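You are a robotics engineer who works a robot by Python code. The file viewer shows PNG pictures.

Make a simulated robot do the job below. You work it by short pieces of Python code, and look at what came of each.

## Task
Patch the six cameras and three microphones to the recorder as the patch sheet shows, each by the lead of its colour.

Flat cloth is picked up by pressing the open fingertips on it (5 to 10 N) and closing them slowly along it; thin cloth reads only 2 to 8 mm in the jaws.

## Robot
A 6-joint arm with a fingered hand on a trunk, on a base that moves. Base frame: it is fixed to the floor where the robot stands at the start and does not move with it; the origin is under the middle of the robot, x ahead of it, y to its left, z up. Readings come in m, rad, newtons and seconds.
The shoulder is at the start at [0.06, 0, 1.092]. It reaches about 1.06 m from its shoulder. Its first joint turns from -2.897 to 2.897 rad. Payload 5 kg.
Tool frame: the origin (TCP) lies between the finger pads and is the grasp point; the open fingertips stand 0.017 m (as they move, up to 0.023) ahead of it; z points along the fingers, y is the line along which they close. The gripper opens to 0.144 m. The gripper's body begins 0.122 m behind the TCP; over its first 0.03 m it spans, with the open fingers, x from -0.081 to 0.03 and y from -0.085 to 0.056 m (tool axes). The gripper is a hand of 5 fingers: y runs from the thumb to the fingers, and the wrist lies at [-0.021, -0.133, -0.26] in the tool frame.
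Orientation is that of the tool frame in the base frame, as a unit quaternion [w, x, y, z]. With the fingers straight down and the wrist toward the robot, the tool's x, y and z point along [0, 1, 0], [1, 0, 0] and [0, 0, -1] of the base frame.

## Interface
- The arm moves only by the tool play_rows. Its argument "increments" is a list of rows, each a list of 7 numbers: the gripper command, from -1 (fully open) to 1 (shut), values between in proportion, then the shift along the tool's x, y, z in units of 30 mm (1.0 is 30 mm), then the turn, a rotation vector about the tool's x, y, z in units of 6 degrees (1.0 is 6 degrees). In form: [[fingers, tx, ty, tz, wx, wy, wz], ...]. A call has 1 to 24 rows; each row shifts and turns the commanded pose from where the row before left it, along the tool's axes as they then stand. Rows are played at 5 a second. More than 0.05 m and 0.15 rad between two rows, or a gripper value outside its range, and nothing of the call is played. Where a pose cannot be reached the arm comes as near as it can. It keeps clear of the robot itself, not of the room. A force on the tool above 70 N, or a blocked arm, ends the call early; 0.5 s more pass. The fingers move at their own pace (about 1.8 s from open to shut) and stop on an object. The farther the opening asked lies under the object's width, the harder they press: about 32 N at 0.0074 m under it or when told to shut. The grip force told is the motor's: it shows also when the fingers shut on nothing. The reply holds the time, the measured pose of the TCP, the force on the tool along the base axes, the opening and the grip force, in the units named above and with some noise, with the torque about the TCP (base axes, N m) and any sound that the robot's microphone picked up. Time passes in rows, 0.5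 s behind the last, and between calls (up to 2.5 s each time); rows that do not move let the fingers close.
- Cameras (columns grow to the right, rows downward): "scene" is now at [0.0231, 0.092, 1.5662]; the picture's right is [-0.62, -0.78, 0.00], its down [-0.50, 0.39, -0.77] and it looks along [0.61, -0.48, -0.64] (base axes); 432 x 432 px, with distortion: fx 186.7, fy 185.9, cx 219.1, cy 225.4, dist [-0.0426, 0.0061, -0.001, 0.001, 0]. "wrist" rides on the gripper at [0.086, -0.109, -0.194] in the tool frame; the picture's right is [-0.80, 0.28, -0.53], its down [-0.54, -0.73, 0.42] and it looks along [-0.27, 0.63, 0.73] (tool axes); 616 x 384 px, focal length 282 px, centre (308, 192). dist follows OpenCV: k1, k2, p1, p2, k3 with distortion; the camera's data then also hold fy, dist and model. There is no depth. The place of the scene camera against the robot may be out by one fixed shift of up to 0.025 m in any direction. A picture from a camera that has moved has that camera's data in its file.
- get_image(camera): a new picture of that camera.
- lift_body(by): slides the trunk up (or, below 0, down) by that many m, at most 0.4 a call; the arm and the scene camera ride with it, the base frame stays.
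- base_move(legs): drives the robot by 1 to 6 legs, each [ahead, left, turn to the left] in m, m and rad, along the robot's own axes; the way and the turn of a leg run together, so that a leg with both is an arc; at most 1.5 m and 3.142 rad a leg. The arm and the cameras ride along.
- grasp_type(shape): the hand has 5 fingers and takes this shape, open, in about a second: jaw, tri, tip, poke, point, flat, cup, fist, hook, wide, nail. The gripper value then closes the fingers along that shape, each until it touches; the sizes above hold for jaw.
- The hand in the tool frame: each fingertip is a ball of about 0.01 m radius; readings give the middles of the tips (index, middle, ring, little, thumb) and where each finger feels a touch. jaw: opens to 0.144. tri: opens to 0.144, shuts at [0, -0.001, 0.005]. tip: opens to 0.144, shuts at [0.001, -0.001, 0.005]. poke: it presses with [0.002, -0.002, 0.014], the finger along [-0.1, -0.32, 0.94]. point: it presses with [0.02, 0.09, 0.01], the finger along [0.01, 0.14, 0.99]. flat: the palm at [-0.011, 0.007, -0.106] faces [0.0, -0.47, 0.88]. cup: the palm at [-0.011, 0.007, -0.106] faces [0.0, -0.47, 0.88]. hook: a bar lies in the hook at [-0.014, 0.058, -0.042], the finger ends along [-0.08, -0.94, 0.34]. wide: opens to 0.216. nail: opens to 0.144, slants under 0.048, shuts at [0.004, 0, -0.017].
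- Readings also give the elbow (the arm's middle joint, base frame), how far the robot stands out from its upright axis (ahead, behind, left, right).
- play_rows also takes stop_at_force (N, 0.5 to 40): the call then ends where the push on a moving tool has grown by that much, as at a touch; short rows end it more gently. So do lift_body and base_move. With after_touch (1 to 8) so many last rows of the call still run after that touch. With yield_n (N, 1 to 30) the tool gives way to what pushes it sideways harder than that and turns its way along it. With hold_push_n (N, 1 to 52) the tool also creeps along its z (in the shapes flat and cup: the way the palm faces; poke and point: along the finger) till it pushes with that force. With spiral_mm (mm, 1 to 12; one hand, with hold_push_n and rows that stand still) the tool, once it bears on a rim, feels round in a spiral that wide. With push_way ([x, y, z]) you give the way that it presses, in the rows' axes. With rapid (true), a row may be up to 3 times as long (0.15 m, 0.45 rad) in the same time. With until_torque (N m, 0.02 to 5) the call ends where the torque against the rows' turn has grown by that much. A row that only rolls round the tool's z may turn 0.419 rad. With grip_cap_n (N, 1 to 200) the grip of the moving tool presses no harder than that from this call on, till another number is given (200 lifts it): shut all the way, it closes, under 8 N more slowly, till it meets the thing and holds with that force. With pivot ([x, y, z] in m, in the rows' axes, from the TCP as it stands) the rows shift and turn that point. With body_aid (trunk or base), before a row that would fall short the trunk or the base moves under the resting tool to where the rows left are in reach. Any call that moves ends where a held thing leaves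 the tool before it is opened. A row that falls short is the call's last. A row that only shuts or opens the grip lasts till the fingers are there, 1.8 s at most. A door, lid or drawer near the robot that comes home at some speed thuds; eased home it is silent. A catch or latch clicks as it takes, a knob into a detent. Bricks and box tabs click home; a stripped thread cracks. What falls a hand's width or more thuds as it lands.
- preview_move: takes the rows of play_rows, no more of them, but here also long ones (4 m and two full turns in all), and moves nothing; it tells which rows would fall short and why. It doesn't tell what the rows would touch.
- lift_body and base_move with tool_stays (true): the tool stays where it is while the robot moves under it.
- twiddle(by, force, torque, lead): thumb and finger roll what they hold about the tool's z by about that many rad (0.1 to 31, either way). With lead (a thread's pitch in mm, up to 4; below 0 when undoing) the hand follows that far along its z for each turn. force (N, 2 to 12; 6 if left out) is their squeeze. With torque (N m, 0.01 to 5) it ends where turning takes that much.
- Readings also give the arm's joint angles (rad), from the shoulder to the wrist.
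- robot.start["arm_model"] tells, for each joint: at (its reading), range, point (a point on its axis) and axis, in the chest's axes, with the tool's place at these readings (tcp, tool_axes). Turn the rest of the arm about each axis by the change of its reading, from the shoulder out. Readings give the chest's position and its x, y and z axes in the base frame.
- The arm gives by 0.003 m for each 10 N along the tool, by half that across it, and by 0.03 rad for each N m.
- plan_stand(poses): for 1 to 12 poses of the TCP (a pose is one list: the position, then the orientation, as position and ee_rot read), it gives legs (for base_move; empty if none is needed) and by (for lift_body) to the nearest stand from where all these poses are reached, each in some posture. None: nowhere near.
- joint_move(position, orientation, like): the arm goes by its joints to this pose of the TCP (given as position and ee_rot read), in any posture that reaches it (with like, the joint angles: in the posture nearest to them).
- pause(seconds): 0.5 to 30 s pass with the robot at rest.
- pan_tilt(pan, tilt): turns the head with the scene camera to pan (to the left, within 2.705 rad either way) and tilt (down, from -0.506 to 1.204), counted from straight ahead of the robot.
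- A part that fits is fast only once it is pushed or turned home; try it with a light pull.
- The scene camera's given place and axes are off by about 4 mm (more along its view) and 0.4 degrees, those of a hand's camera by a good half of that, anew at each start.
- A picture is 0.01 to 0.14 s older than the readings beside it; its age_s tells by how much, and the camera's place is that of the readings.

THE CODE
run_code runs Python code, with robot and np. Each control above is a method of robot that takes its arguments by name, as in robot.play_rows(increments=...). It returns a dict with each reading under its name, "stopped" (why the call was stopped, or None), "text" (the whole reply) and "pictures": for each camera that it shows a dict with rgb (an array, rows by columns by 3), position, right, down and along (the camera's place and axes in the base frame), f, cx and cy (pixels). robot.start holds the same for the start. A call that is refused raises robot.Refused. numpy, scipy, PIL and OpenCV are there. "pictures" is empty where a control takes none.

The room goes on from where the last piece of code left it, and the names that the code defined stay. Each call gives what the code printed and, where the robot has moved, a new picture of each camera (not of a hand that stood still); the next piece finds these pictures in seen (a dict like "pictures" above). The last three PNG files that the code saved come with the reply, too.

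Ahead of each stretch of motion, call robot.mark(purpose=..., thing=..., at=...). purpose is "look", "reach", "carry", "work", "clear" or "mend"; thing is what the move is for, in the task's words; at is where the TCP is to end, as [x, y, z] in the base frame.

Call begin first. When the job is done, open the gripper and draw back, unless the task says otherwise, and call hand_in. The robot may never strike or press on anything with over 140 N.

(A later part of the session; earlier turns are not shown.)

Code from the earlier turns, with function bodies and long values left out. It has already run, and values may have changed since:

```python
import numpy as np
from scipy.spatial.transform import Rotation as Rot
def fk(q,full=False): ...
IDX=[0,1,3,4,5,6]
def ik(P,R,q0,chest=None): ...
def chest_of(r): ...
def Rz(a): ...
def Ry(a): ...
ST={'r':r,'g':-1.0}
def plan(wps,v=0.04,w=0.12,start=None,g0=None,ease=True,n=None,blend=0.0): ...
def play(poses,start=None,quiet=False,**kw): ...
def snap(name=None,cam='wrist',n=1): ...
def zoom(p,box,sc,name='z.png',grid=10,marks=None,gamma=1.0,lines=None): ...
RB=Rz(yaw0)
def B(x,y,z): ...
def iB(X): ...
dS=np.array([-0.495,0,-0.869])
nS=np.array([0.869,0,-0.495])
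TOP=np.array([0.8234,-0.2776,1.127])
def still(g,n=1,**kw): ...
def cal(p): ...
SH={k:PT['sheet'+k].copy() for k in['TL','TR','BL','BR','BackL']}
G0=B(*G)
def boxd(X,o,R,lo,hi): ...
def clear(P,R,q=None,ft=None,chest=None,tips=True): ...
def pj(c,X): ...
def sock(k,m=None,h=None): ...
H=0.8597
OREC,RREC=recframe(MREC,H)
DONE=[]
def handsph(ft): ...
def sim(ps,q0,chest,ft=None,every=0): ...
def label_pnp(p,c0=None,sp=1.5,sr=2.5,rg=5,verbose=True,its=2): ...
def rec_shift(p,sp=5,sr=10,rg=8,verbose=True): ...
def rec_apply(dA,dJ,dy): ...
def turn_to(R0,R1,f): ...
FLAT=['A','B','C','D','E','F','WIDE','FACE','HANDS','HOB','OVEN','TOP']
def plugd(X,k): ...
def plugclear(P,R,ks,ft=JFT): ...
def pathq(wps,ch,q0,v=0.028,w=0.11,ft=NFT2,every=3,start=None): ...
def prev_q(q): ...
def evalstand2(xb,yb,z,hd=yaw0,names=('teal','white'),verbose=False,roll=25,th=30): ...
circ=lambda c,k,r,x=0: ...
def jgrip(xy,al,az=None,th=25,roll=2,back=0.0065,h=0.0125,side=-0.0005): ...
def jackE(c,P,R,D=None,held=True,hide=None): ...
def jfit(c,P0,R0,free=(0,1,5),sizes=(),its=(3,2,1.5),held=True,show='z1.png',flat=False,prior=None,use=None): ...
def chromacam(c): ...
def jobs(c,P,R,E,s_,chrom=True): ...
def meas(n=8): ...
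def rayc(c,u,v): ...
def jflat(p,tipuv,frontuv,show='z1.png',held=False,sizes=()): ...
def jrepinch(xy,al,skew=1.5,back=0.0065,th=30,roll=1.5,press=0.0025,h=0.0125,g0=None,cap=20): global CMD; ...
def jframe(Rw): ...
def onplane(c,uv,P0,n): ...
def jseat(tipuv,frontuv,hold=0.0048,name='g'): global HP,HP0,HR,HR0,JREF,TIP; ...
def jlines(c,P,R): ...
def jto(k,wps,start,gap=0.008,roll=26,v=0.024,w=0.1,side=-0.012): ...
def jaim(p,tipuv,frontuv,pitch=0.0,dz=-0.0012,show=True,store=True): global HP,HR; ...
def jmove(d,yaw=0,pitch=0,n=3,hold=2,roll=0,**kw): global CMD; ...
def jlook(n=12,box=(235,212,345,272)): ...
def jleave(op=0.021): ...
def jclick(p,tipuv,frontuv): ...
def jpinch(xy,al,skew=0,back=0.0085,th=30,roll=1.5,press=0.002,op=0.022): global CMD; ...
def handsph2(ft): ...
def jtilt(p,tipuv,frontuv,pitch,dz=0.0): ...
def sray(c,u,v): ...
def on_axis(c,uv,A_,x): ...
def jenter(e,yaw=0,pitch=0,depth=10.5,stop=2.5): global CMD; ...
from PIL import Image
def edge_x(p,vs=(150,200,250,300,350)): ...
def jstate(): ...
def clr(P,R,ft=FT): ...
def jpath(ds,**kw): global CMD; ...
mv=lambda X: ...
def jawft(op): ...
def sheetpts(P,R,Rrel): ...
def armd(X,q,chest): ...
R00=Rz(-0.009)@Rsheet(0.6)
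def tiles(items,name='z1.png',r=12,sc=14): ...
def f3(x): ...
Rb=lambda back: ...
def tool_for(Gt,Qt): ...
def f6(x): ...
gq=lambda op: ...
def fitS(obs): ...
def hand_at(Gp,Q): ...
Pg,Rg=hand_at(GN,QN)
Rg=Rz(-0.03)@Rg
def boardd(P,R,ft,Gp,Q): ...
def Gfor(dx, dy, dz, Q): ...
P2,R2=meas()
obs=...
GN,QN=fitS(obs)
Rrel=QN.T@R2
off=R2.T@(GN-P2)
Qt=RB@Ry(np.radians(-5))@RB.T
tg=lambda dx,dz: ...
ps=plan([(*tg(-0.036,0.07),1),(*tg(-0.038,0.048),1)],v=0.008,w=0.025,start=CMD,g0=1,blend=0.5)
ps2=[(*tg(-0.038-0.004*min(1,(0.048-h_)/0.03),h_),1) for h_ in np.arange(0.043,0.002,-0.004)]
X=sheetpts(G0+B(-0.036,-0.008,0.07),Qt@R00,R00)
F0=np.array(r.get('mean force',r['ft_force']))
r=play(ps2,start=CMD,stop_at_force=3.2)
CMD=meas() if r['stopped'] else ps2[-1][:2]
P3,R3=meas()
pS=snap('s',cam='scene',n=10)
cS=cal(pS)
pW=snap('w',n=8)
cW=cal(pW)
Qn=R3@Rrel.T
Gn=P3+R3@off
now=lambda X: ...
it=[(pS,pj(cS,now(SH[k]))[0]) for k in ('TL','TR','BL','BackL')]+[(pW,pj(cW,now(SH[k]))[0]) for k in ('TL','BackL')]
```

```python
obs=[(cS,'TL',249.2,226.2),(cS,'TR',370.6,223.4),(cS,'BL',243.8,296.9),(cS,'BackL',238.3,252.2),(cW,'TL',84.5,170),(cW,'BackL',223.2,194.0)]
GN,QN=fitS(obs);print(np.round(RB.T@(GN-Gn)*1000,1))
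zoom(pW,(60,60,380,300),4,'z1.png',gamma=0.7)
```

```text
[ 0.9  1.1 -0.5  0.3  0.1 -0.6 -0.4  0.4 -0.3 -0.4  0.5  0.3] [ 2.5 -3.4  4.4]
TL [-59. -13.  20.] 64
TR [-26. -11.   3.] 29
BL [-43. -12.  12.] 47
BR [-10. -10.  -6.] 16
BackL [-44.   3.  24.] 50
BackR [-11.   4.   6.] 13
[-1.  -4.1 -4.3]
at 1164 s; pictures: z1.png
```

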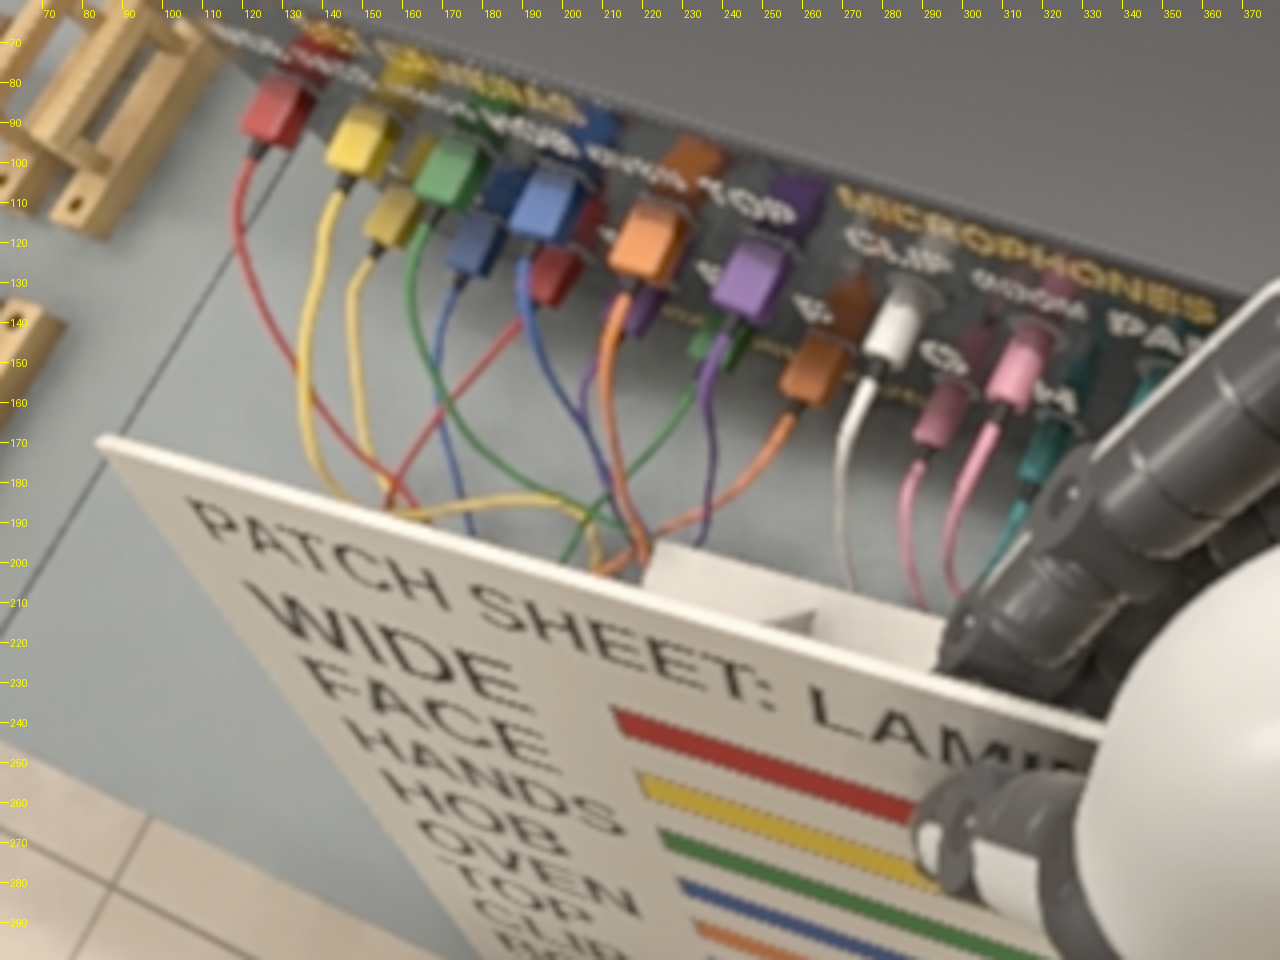

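```python
P,R=CMD
mk=lambda f,dz:(P+B(0.014*f,0.003*f,dz),Rz(np.radians(-5)*f)@R,1)
ps=[mk(0,0.003),mk(0.15,0.005),mk(0.4,0.005),mk(0.65,0.005),mk(0.88,0.005),mk(1,0.004)]
r=play(ps,start=CMD);CMD=ps[-1][:2]
ps2=[mk(1,dz) for dz in (0.002,0,-0.002,-0.004,-0.006,-0.008)]
r=play(ps2,start=CMD,stop_at_force=3.5);CMD=meas() if r['stopped'] else ps2[-1][:2]
r=still(1.0,2)
pS=snap('s',cam='scene',n=10);cS=cal(pS);pW=snap('w',n=8);cW=cal(pW)
Pn,Rn=meas();D=Rn@R3.T;Qn=D@QN;Gn=Pn+D@(GN-P3);now=lambda X:Gn+Qn@(X-G0)
it=[(pS,pj(cS,now(SH[k]))[0]) for k in ('TL','TR','BL','BackL')]+[(pW,pj(cW,now(SH[k]))[0]) for k in ('TL','BackL')]
print([np.round(u_,1) for _,u_ in it],np.round(RB.T@(Pn-P3)*1000,1));tiles(it,r=14)
```

```text
t:1165.7 | position:[0.6626, -0.4997, 1.1175] | ft_force:[-0.9, -0.3, -1.4] | ft_torque:[0.06, 0.0, 0.1] | opening:0.0001 | finger_force:32.7 | joint angles:[0.778, 0.077, 0.0, 2.032, 0.154, 1.494, -1.155] | stopped:  | ['touch: [[0.0073, 0.0025, 0.0046], [-0.0149, -0.0004, 0.0035], [-0.0371, -0.0017, -0.0007], [-0.0603, -0.0019, -0.0174], [-0.0022, -0.0017, 0.0038]]']
t:1167.4 | position:[0.6631, -0.5023, 1.1099] | ft_force:[-1.9, -0.5, 0.2] | ft_torque:[0.06, -0.07, 0.05] | opening:0.0001 | finger_force:31.8 | joint angles:[0.778, 0.089, 0.0, 2.039, 0.168, 1.473, -1.159] | stopped: stopped in row 6: the force on the tool changed by as much as was aske | ['touch: [[0.0074, 0.0015, 0.0053], [-0.0143, 0.0004, 0.0038], [-0.0389, -0.0017, -0.0009], [-0.0619, -0.0023, -0.0183], [-0.0006, -0.0013, 0.004]]']
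t:1168.3 | position:[0.6638, -0.5004, 1.1094] | ft_force:[-0.9, 0.6, -1.0] | mean force:[-1.37, -1.06, 0.18] | ft_torque:[0.02, -0.11, 0.18] | opening:0.0001 | finger_force:31.8 | joint angles:[0.775, 0.089, 0.0, 2.04, 0.168, 1.47, -1.157] | stopped:  | ['touch: [[0.0087, 0.0012, 0.005], [-0.0151, 0.0007, 0.0046], [-0.0384, -0.0024, -0.0007], [-0.0601, -0.0028, -0.0177], [0.0038, -0.0015, 0.0043]]']
[array([248.5, 220.6]), array([369.9, 225.5]), array([240. , 288.6]), array([238.2, 246.9]), array([ 84. , 169.6]), array([223.6, 194.3])] [13.7  2.2 -4.1]
at 1168 s; pictures: scene, wrist, z1.png
```

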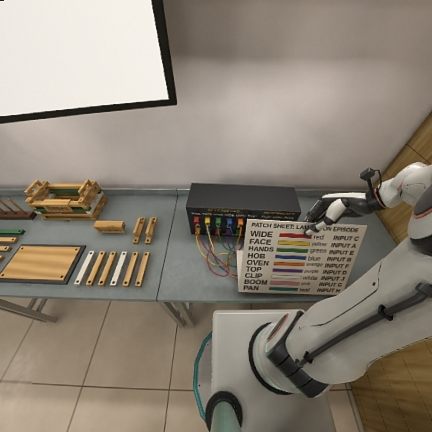

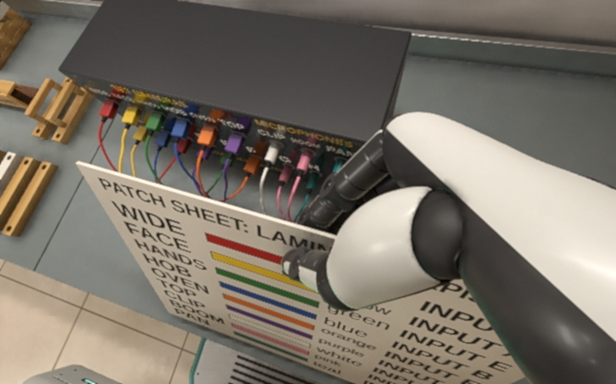

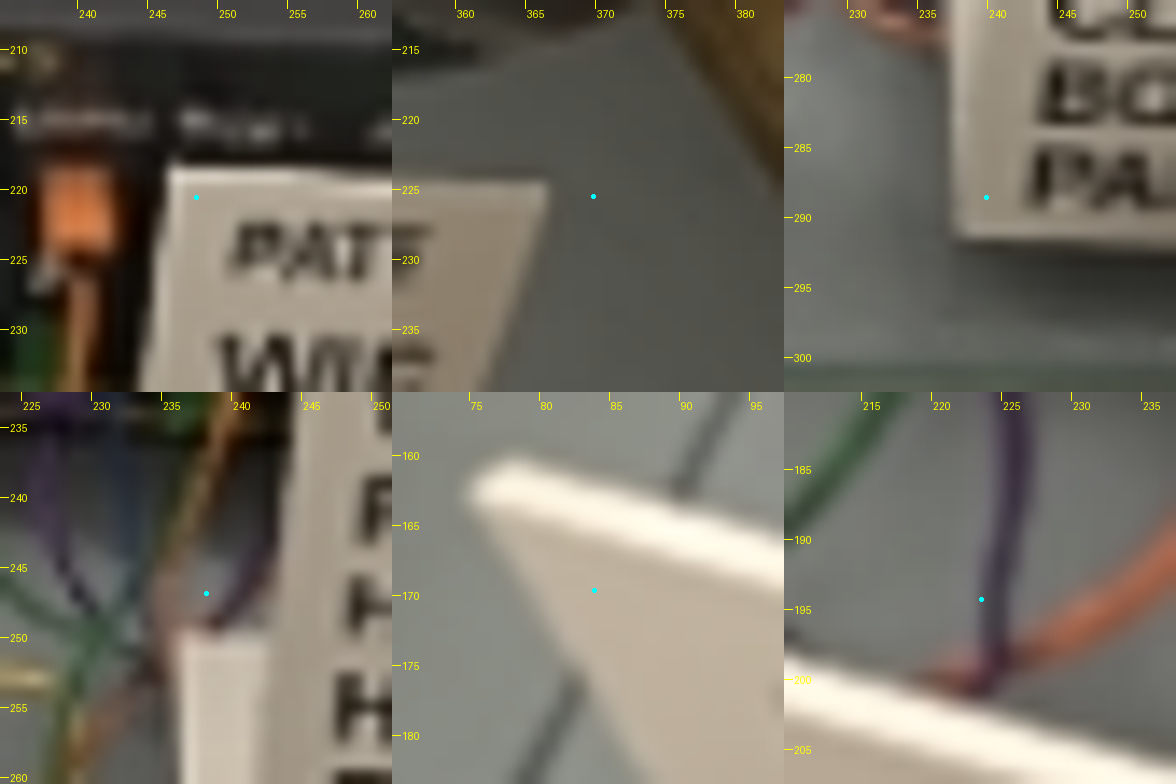

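```python
obs=[(cS,'TL',246.4,218.2),(cS,'TR',366.8,224.3),(cS,'BL',237.9,291.5),(cS,'BackL',236.3,249.9),(cW,'TL',75.8,161.5)]
GN,QN=fitS(obs);print(np.round(RB.T@(GN-G0)*1000,1))
P,R=CMD
ps=[(P,R,gq(0.01)),(P,R,gq(0.024)),(P,R,gq(0.042)),(P-R[:,2]*0.004,R,gq(0.06))]
Pend=B(0.84,-0.30,1.30);Rend=turn_to(R,RB@np.array([[0,1,0],[1,0,0],[0,0,-1.]]),0.4)
ps+=plan([(P-R[:,2]*0.04+[0,0,0.005],R,gq(0.07)),(P+B(0.02,-0.035,0.09),turn_to(R,Rend,0.4),gq(0.1)),(Pend,Rend,gq(0.13))],v=0.028,w=0.1,start=ps[-1][:2],g0=ps[-1][2],blend=0.8)
print([round(boardd(P_,R_,jawft(0.108*(1-g_)),GN,QN)*1000) for P_,R_,g_ in ps])
q=sim(ps[4:],ST['r']['joint angles'],chest_of(ST['r']),ft=jawft(0.07))
if np.linalg.norm(GN-G0)<0.035:
    robot.mark(purpose='clear',thing='the patch sheet',at=Pend.tolist())
    r=play(ps,start=CMD);CMD=ps[-1][:2]
    r=robot.pause(seconds=3.0);ST['r']=r;print([l for l in r['text'].split('\n') if 'heard' in l])
    pS=snap('s',cam='scene',n=10);zoom(pS,(180,170,400,320),5,'z1.png',gamma=0.8)
```

```text
[ 0.1  0.5  0.1  0.1  0.2 -0.1 -0.3  0.  -0.  -0.1] [ 3.1  1.2 -0.3]
TL [-23.  -4.  21.] 31
TR [-25.  -4.  -2.] 26
BL [-28.  11.  24.] 39
BR [-31.  12.   1.] 33
BackL [-28.  10.  20.] 36
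BackR [-31.  11.  -3.] 33
[-24.6  -2.3   9.4]
[1, 8, 17, 23, 25, 24, 28, 45, 71, 99, 129, 153, 163]
9 rows err 0.0 dq 0.06 margin [2.07 1.4  0.53 2.69 1.18 1.84] end [ 0.67 -0.07  1.67 -0.02  1.68 -1.05] {}
t:1172.9 | position:[0.7139, -0.5326, 1.2993] | ft_force:[0.0, -0.7, 0.2] | ft_torque:[0.0, -0.03, -0.02] | opening:0.1221 | finger_force:0.1 | joint angles:[0.668, -0.068, 0.0, 1.672, -0.019, 1.677, -1.047] | stopped:  | []
[]
at 1176 s; pictures: scene, wrist, z1.png
```

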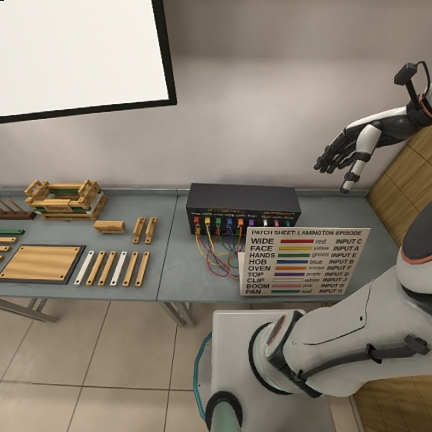

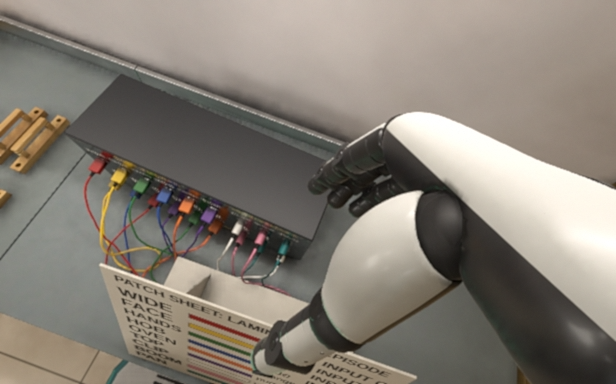

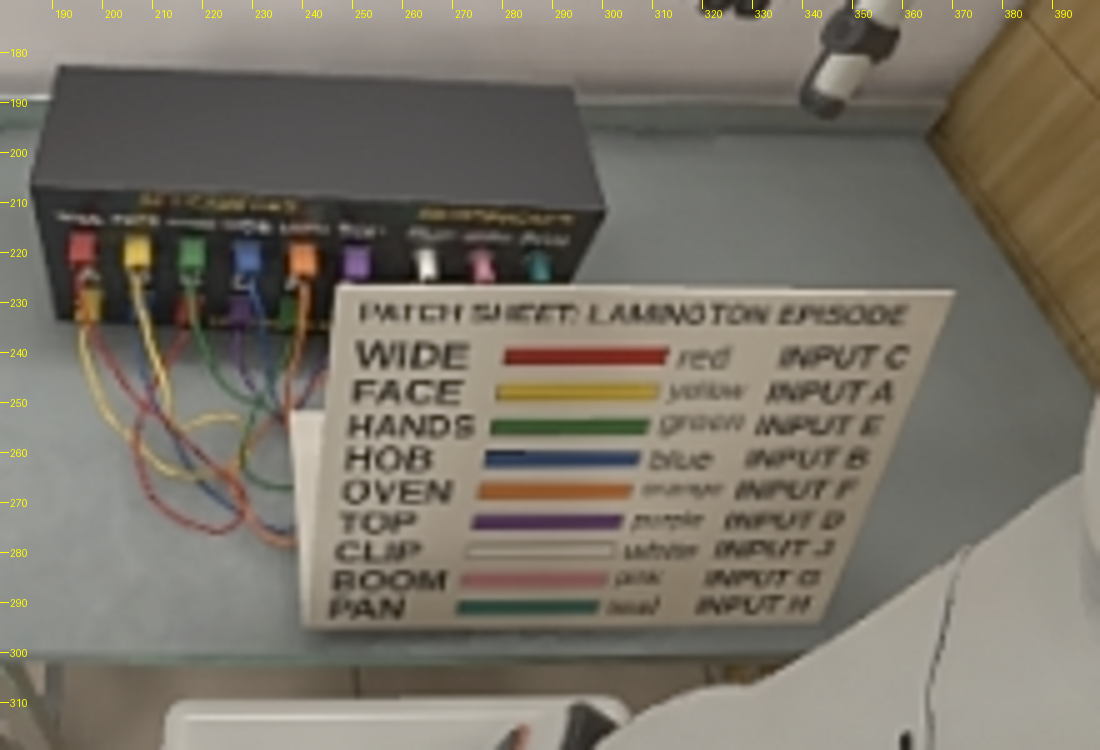

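```python
cS=cal(pS);pW=snap('w',n=10);cW=cal(pW)
obs=[(cS,'TL',246.8,226.2),(cS,'TR',370.7,227.6),(cS,'BL',240.2,295.0),(cS,'BR',343.3,293.8),(cS,'BackL',237.5,251.3),(cW,'TL',99.5,264),(cW,'TR',417.5,377),(cW,'BackL',178,257)]
tiles([(pS if c_ is cS else pW,(u_,v_)) for c_,k,u_,v_ in obs],r=10,sc=14)
GN,QN=fitS(obs)
for nm,X in dict(base_centre=(SH['BL']+SH['BackR'])/2,board_centre=(SH['BL']+SH['TR'])/2,foot=(SH['BL']+SH['BR'])/2).items():
    d=RB.T@(GN+QN@(X-G0)-X);print(nm,np.round(d*1000),round(np.linalg.norm(d)*1000))
zoom(pW,(60,130,330,310),5,'z2.png',gamma=0.65)
r=robot.pause(seconds=15.0);ST['r']=r;print([l for l in r['text'].split('\n') if 'heard' in l])
pS4=snap('s4',cam='scene',n=10);zoom(pS4,(180,170,400,320),5,'z3.png',gamma=0.8)
```

```text
[-0.3  0.3  0.  -0.4  0.1 -0.  -0.1  0.1 -0.2  0.5  0.2  0.   0.1  0.1 -0.3 -0.3] [ 1.3 -3.3  1.1]
TL [-52.  -2.  16.] 55
TR [-44.  -2.   6.] 45
BL [-37.   1.   8.] 38
BR [-29.   2.  -2.] 29
BackL [-37.   5.  19.] 42
BackR [-29.   5.   9.] 31
base_centre [-33.   3.   8.] 34
board_centre [-41.  -0.   7.] 41
foot [-33.   1.   3.] 33
[]
at 1191 s; pictures: scene, wrist, z1.png, z2.png, z3.png
```

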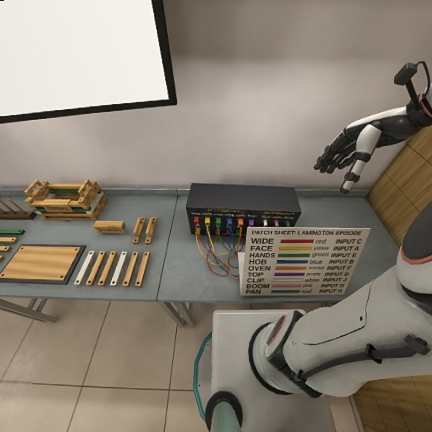

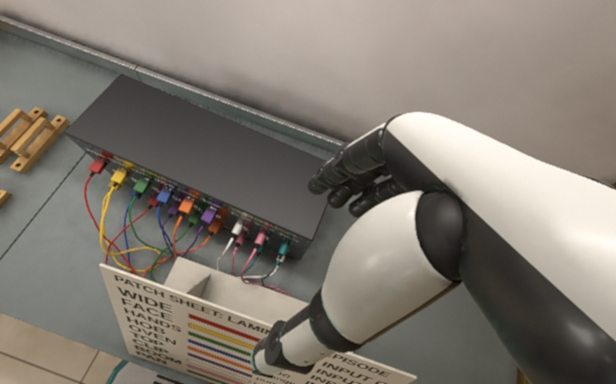

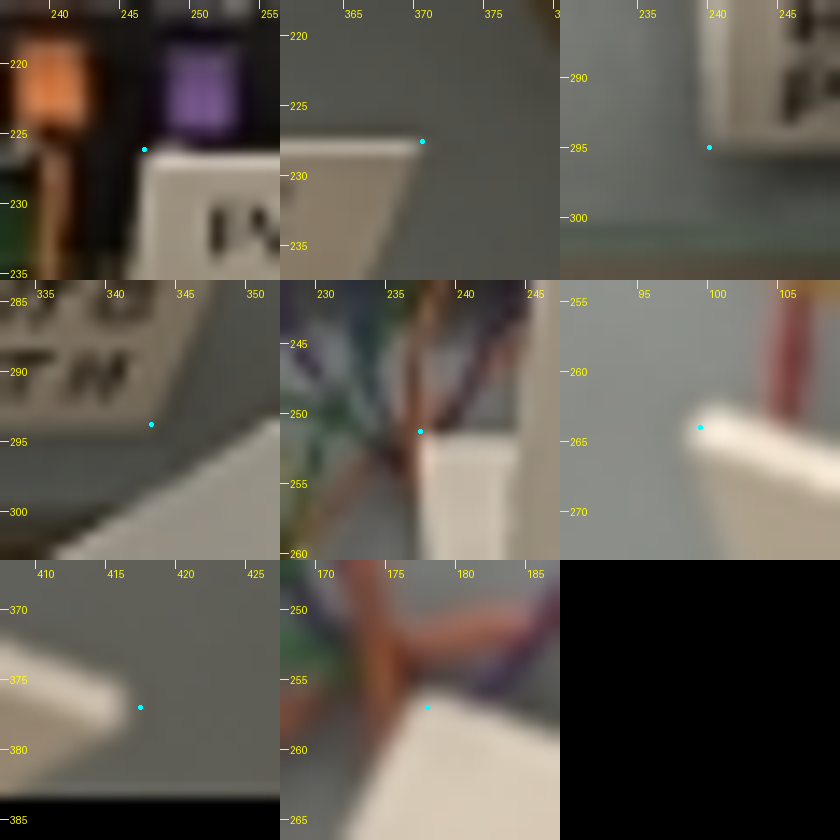

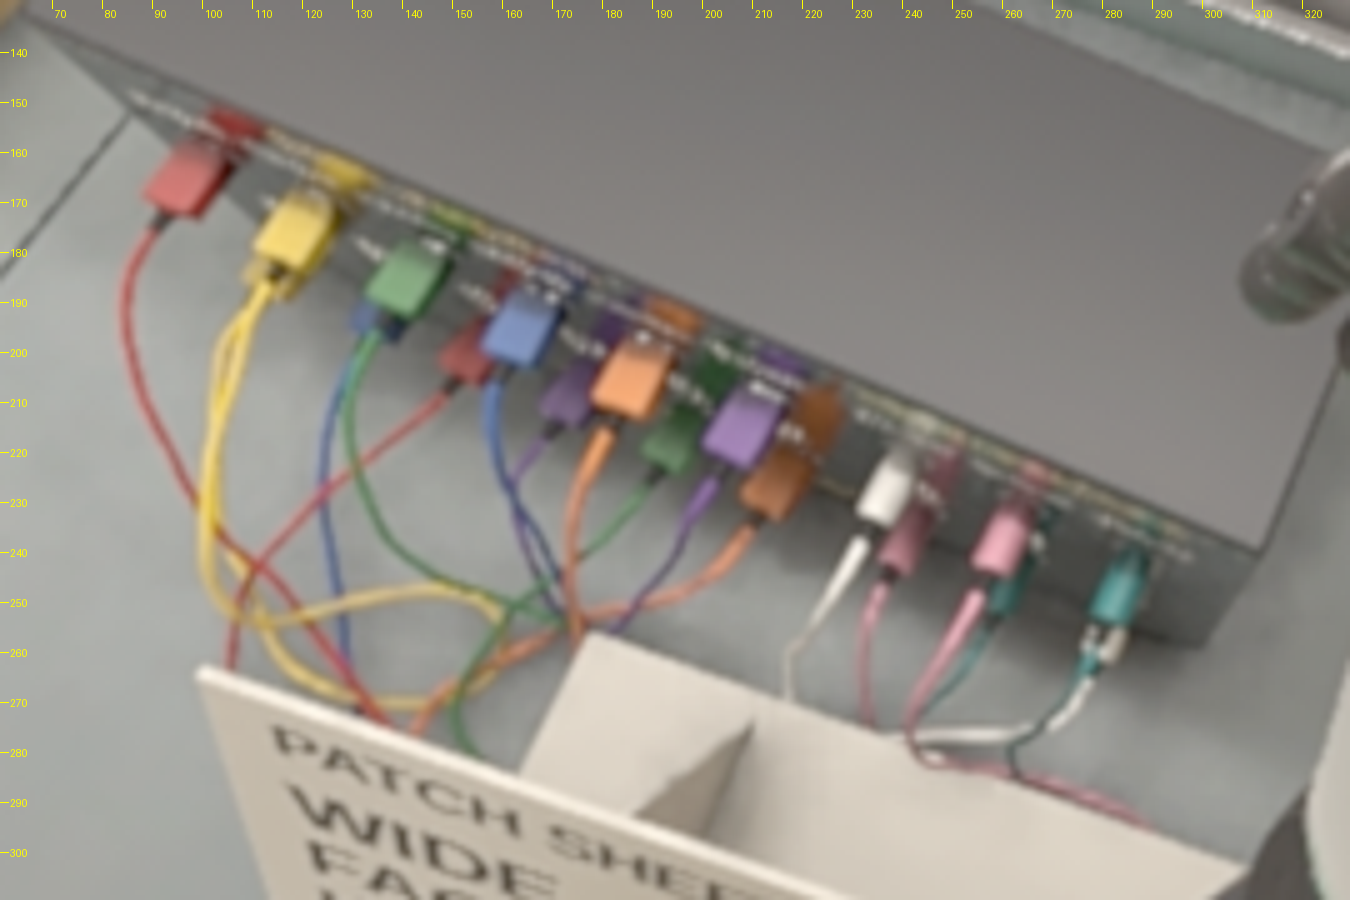

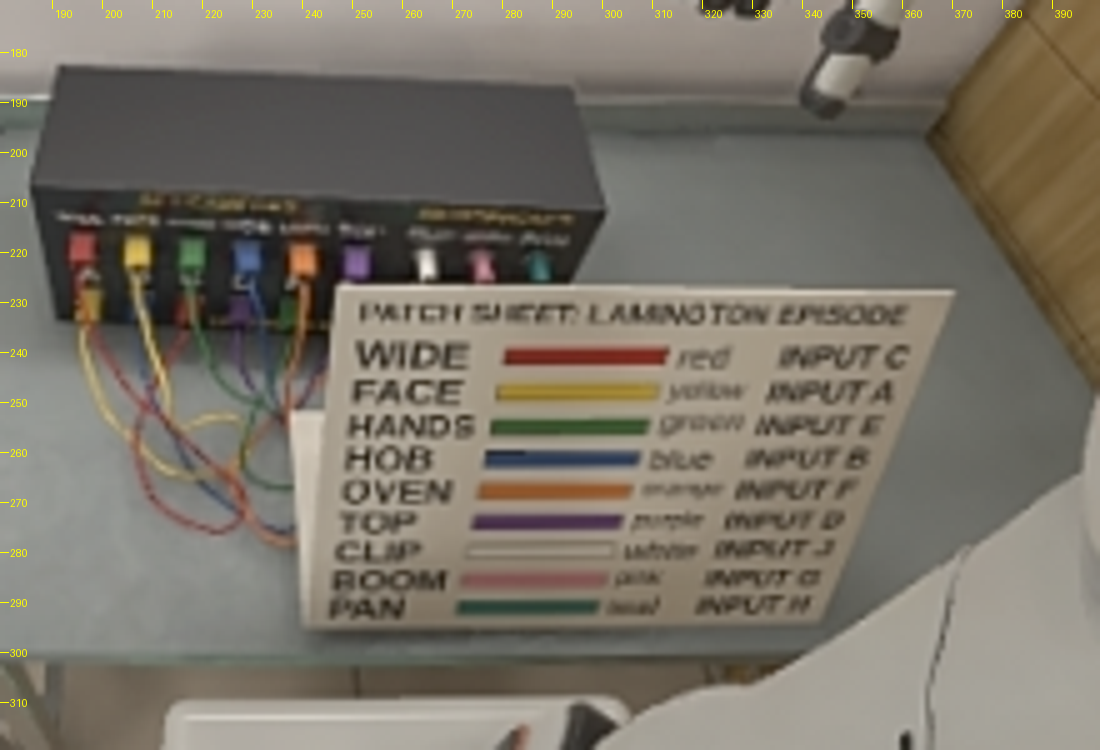

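```python
ch=chest_of(ST['r']);q0=np.array(ST['r']['joint angles']);CMD=meas();ftc=jawft(0.002)
Sh=handsph(ftc);Rb_=RB@np.stack([dS,[0,1,0],nS],1)
def boardall(P,R):
    X=(P+Sh[:,:3]@R.T-GN)@QN+G0;return boxd(X,B(*TOP),Rb_,(0,-0.212,-0.003),(0.305,0.212,0.003))-Sh[:,3]
nb=QN@RB@nS;Cpt=GN+QN@(B(*TOP)+RB@(dS*0.245+np.array([0,0.04,0])-nS*0.003)-G0);print(np.round(iB(Cpt)-[0,0,H],3))
res=[]
for rho in np.radians([20,35,50,65]):
  for fw in np.radians([-10,5,20,35]):
    for sp in np.radians([0,-30,-60,-90,-120,-150]):
        z=RB@Ry(-fw)@np.array([0,np.sin(rho),-np.cos(rho)]);y=RB[:,0]-z*(z@RB[:,0]);y/=np.linalg.norm(y);R=np.stack([np.cross(y,z),y,z],1)@Rz(sp)
        tips=np.array(ftc)[[0,1,2,4]]@R.T;i=np.argmax(tips@nb);P=Cpt-nb*0.0105-tips[i]
        d=boardall(P,R);far=np.linalg.norm(Sh[:,:3],axis=1)>0.05
        if d.min()<-0.002 or d[far].min()<0.008: continue
        q=q0.copy()
        for f in np.linspace(0,1,6)[1:]: q,e=ik(CMD[0]+(P-CMD[0])*f,turn_to(CMD[1],R,f),q,ch)
        if e>1e-3: continue
        J=fk(q,True)[2]@ch[1].T+ch[0]
        res.append((np.round(np.degrees([rho,fw,sp])),np.round(q[IDX],2),round(np.linalg.norm(Rot.from_matrix(CMD[1].T@R).as_rotvec()),2),round(clear(P,R,q,ft=ftc)['bench'],3),np.round(iB(J[5]),2),P,R))
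for x in res: print(*x[:5])
```

```text
[ 0.663 -0.237  0.061]
at 1191 s; pictures: none, as the robot has not moved
```

```python
def search(chs,P0,verbose=False):
    res=[]
    for rho in np.radians([0,20,40,60]):
      for fw in np.radians([10,25,40,55]):
        for sp in np.radians([0,-30,-60,-90]):
            z=RB@Ry(-fw)@np.array([0,np.sin(rho),-np.cos(rho)]);y=RB[:,0]-z*(z@RB[:,0]);y/=np.linalg.norm(y);R=np.stack([np.cross(y,z),y,z],1)@Rz(sp)
            tips=np.array(ftc)[[0,1,2,4]]@R.T;i=np.argmax(tips@nb);P=Cpt-nb*0.0105-tips[i]
            d=boardall(P,R);far=np.linalg.norm(Sh[:,:3],axis=1)>0.05
            if d.min()<-0.002 or d[far].min()<0.008: continue
            q=q0.copy()
            for f in np.linspace(0,1,7)[1:]: q,e=ik(P0+(P-P0)*f,turn_to(CMD[1],R,f),q,chs)
            J=fk(q,True)[2]@chs[1].T+chs[0]
            if e<1e-3 or verbose: print(np.round(np.degrees([rho,fw,sp])),round(e,3),np.round(q[IDX],2),round(np.linalg.norm(Rot.from_matrix(CMD[1].T@R).as_rotvec()),2),round(clear(P,R,q,ft=ftc,chest=chs)['bench'],3),round(d[far].min(),3),np.round(iB(J[5]),2))
for back in (0,0.25):
    print('back',back);dd=-RB[:,0]*back;search((ch[0]+dd,ch[1]),CMD[0]+dd)
```

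```text
back 0
back 0.25
[20. 25.  0.] 0.0 [ 0.62  0.39  2.57  1.92  1.14 -2.86] 0.65 0.053 0.009 [ 0.42 -0.31  1.1 ]
at 1191 s; pictures: none, as the robot has not moved
```

```python
rec_apply(-27.5,-2.0,-4.0)
pW=snap('w',n=16);c=label_pnp(pW,sp=5,sr=10,rg=8,its=3,verbose=True);rec_shift(pW,verbose=False)
print([k for k in ('PD','PLUG','PL') if k in globals()],globals().get('PD'))
```

```text
moved {'A': [-26.0, -7.9, 0.0], 'J': [-0.5, -7.0, 0.0]}
recorder since start: left end [20.9  5.4] right end -2.2 yaw -2.78
labels WIDE:0.87 FACE:0.67 HOB:0.68 OVEN:0.67 TOP:0.67 CLIP:0.65 B:0.84 C:0.76 D:0.82 E:0.81 F:0.68 SET:0.60 CAM:0.75 | shift [-3.5 -1.9  0.2] rot [-2.2  2.3  8.4]
{'A': [0.8, 2.7, -0.3], 'WIDE': [0.6, 2.7, -0.3], 'E': [2.5, 2.7, -0.1], 'J': [4.3, 2.7, -0.0]}
['PL'] None
at 1191 s; pictures: none, as the robot has not moved
```

```python
Ls=[]
for k in DONE:
    if k in FLAT: E=[(-0.029,-0.01,0.0055),(-0.029,0.01,0.0055),(-0.029,0.01,-0.0055),(-0.029,-0.01,-0.0055),(-0.029,-0.01,0.0055)]
    else: E=[(-0.0295,0.0065*np.cos(t),0.0065*np.sin(t)) for t in np.linspace(0,2*np.pi,17)]
    Ls.append(pj(c,sock(k)+np.array(E)@RREC.T))
zoom(pW,(80,148,200,232),11,'z1.png',gamma=0.6,lines=Ls);zoom(pW,(180,190,300,274),11,'z2.png',gamma=0.6,lines=Ls)
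for k in DONE:
    u_,v_=pj(c,sock(k)+RREC@np.array([-0.02,0,0.006]))[0];print(k,pW['rgb'][int(round(v_)),int(round(u_))],end='; ')
Image.fromarray(snap(cam='scene',n=8)['rgb']).resize((1080,1080),Image.LANCZOS).save('z3.png')
```

```text
A [95 77 36]; B [61 74 96]; C [109  48  46]; WIDE [185  83  77]; FACE [234 193  78]; D [73 56 83]; E [58 78 53]; HANDS [ 97 138  90]; F [121  66  40]; HOB [ 90 110 161]; OVEN [234 134  78]; TOP [125  93 148]; G [129  76  82]; H [34 62 58]; J [136 128 115]; CLIP [227 217 202]; BOOM [225 145 158]; PAN [ 62 117 112];
at 1191 s; pictures: z1.png, z2.png, z3.png
```

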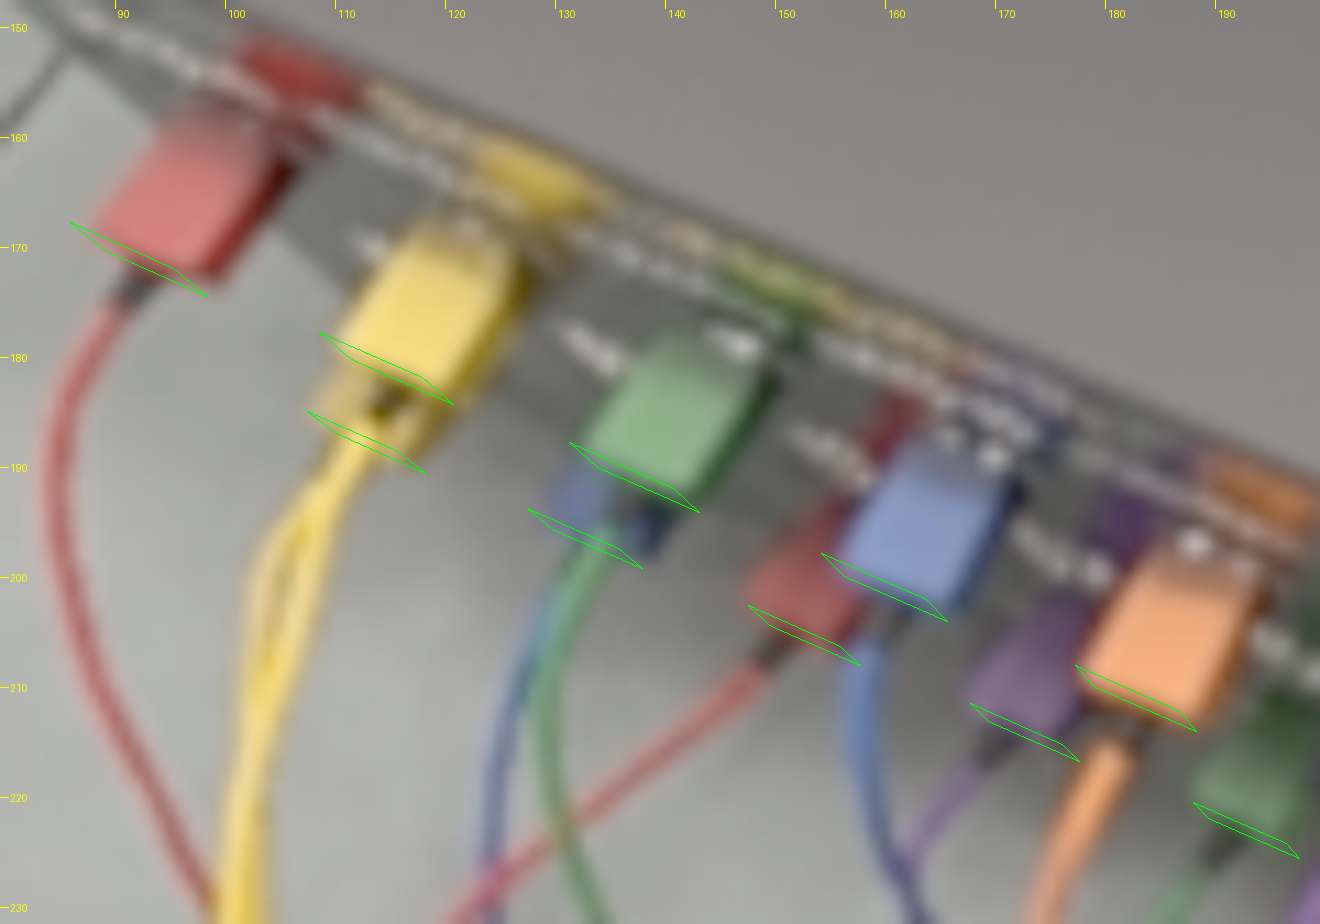

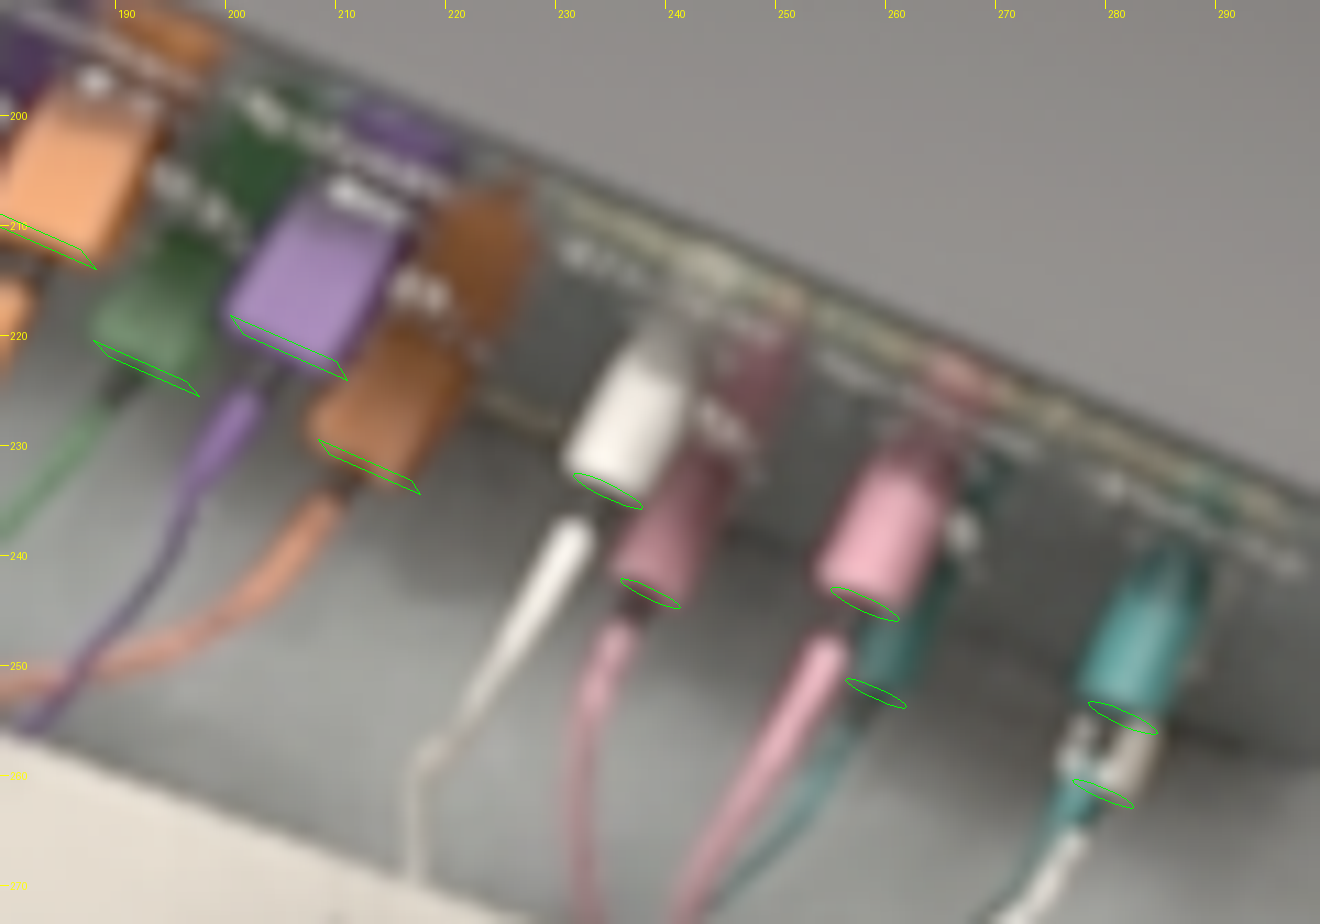

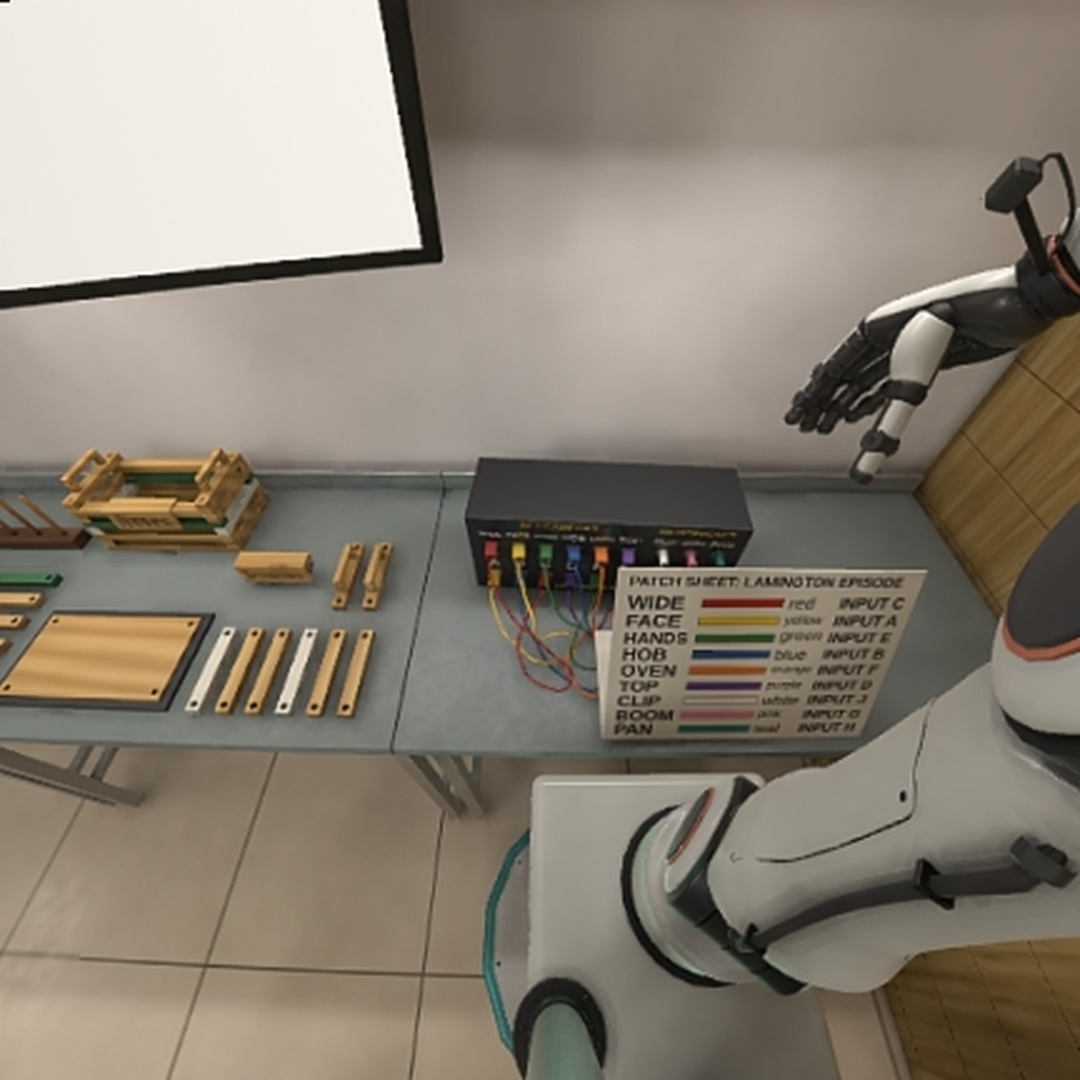

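Request:
hand_in()

```text
Handed in.
```

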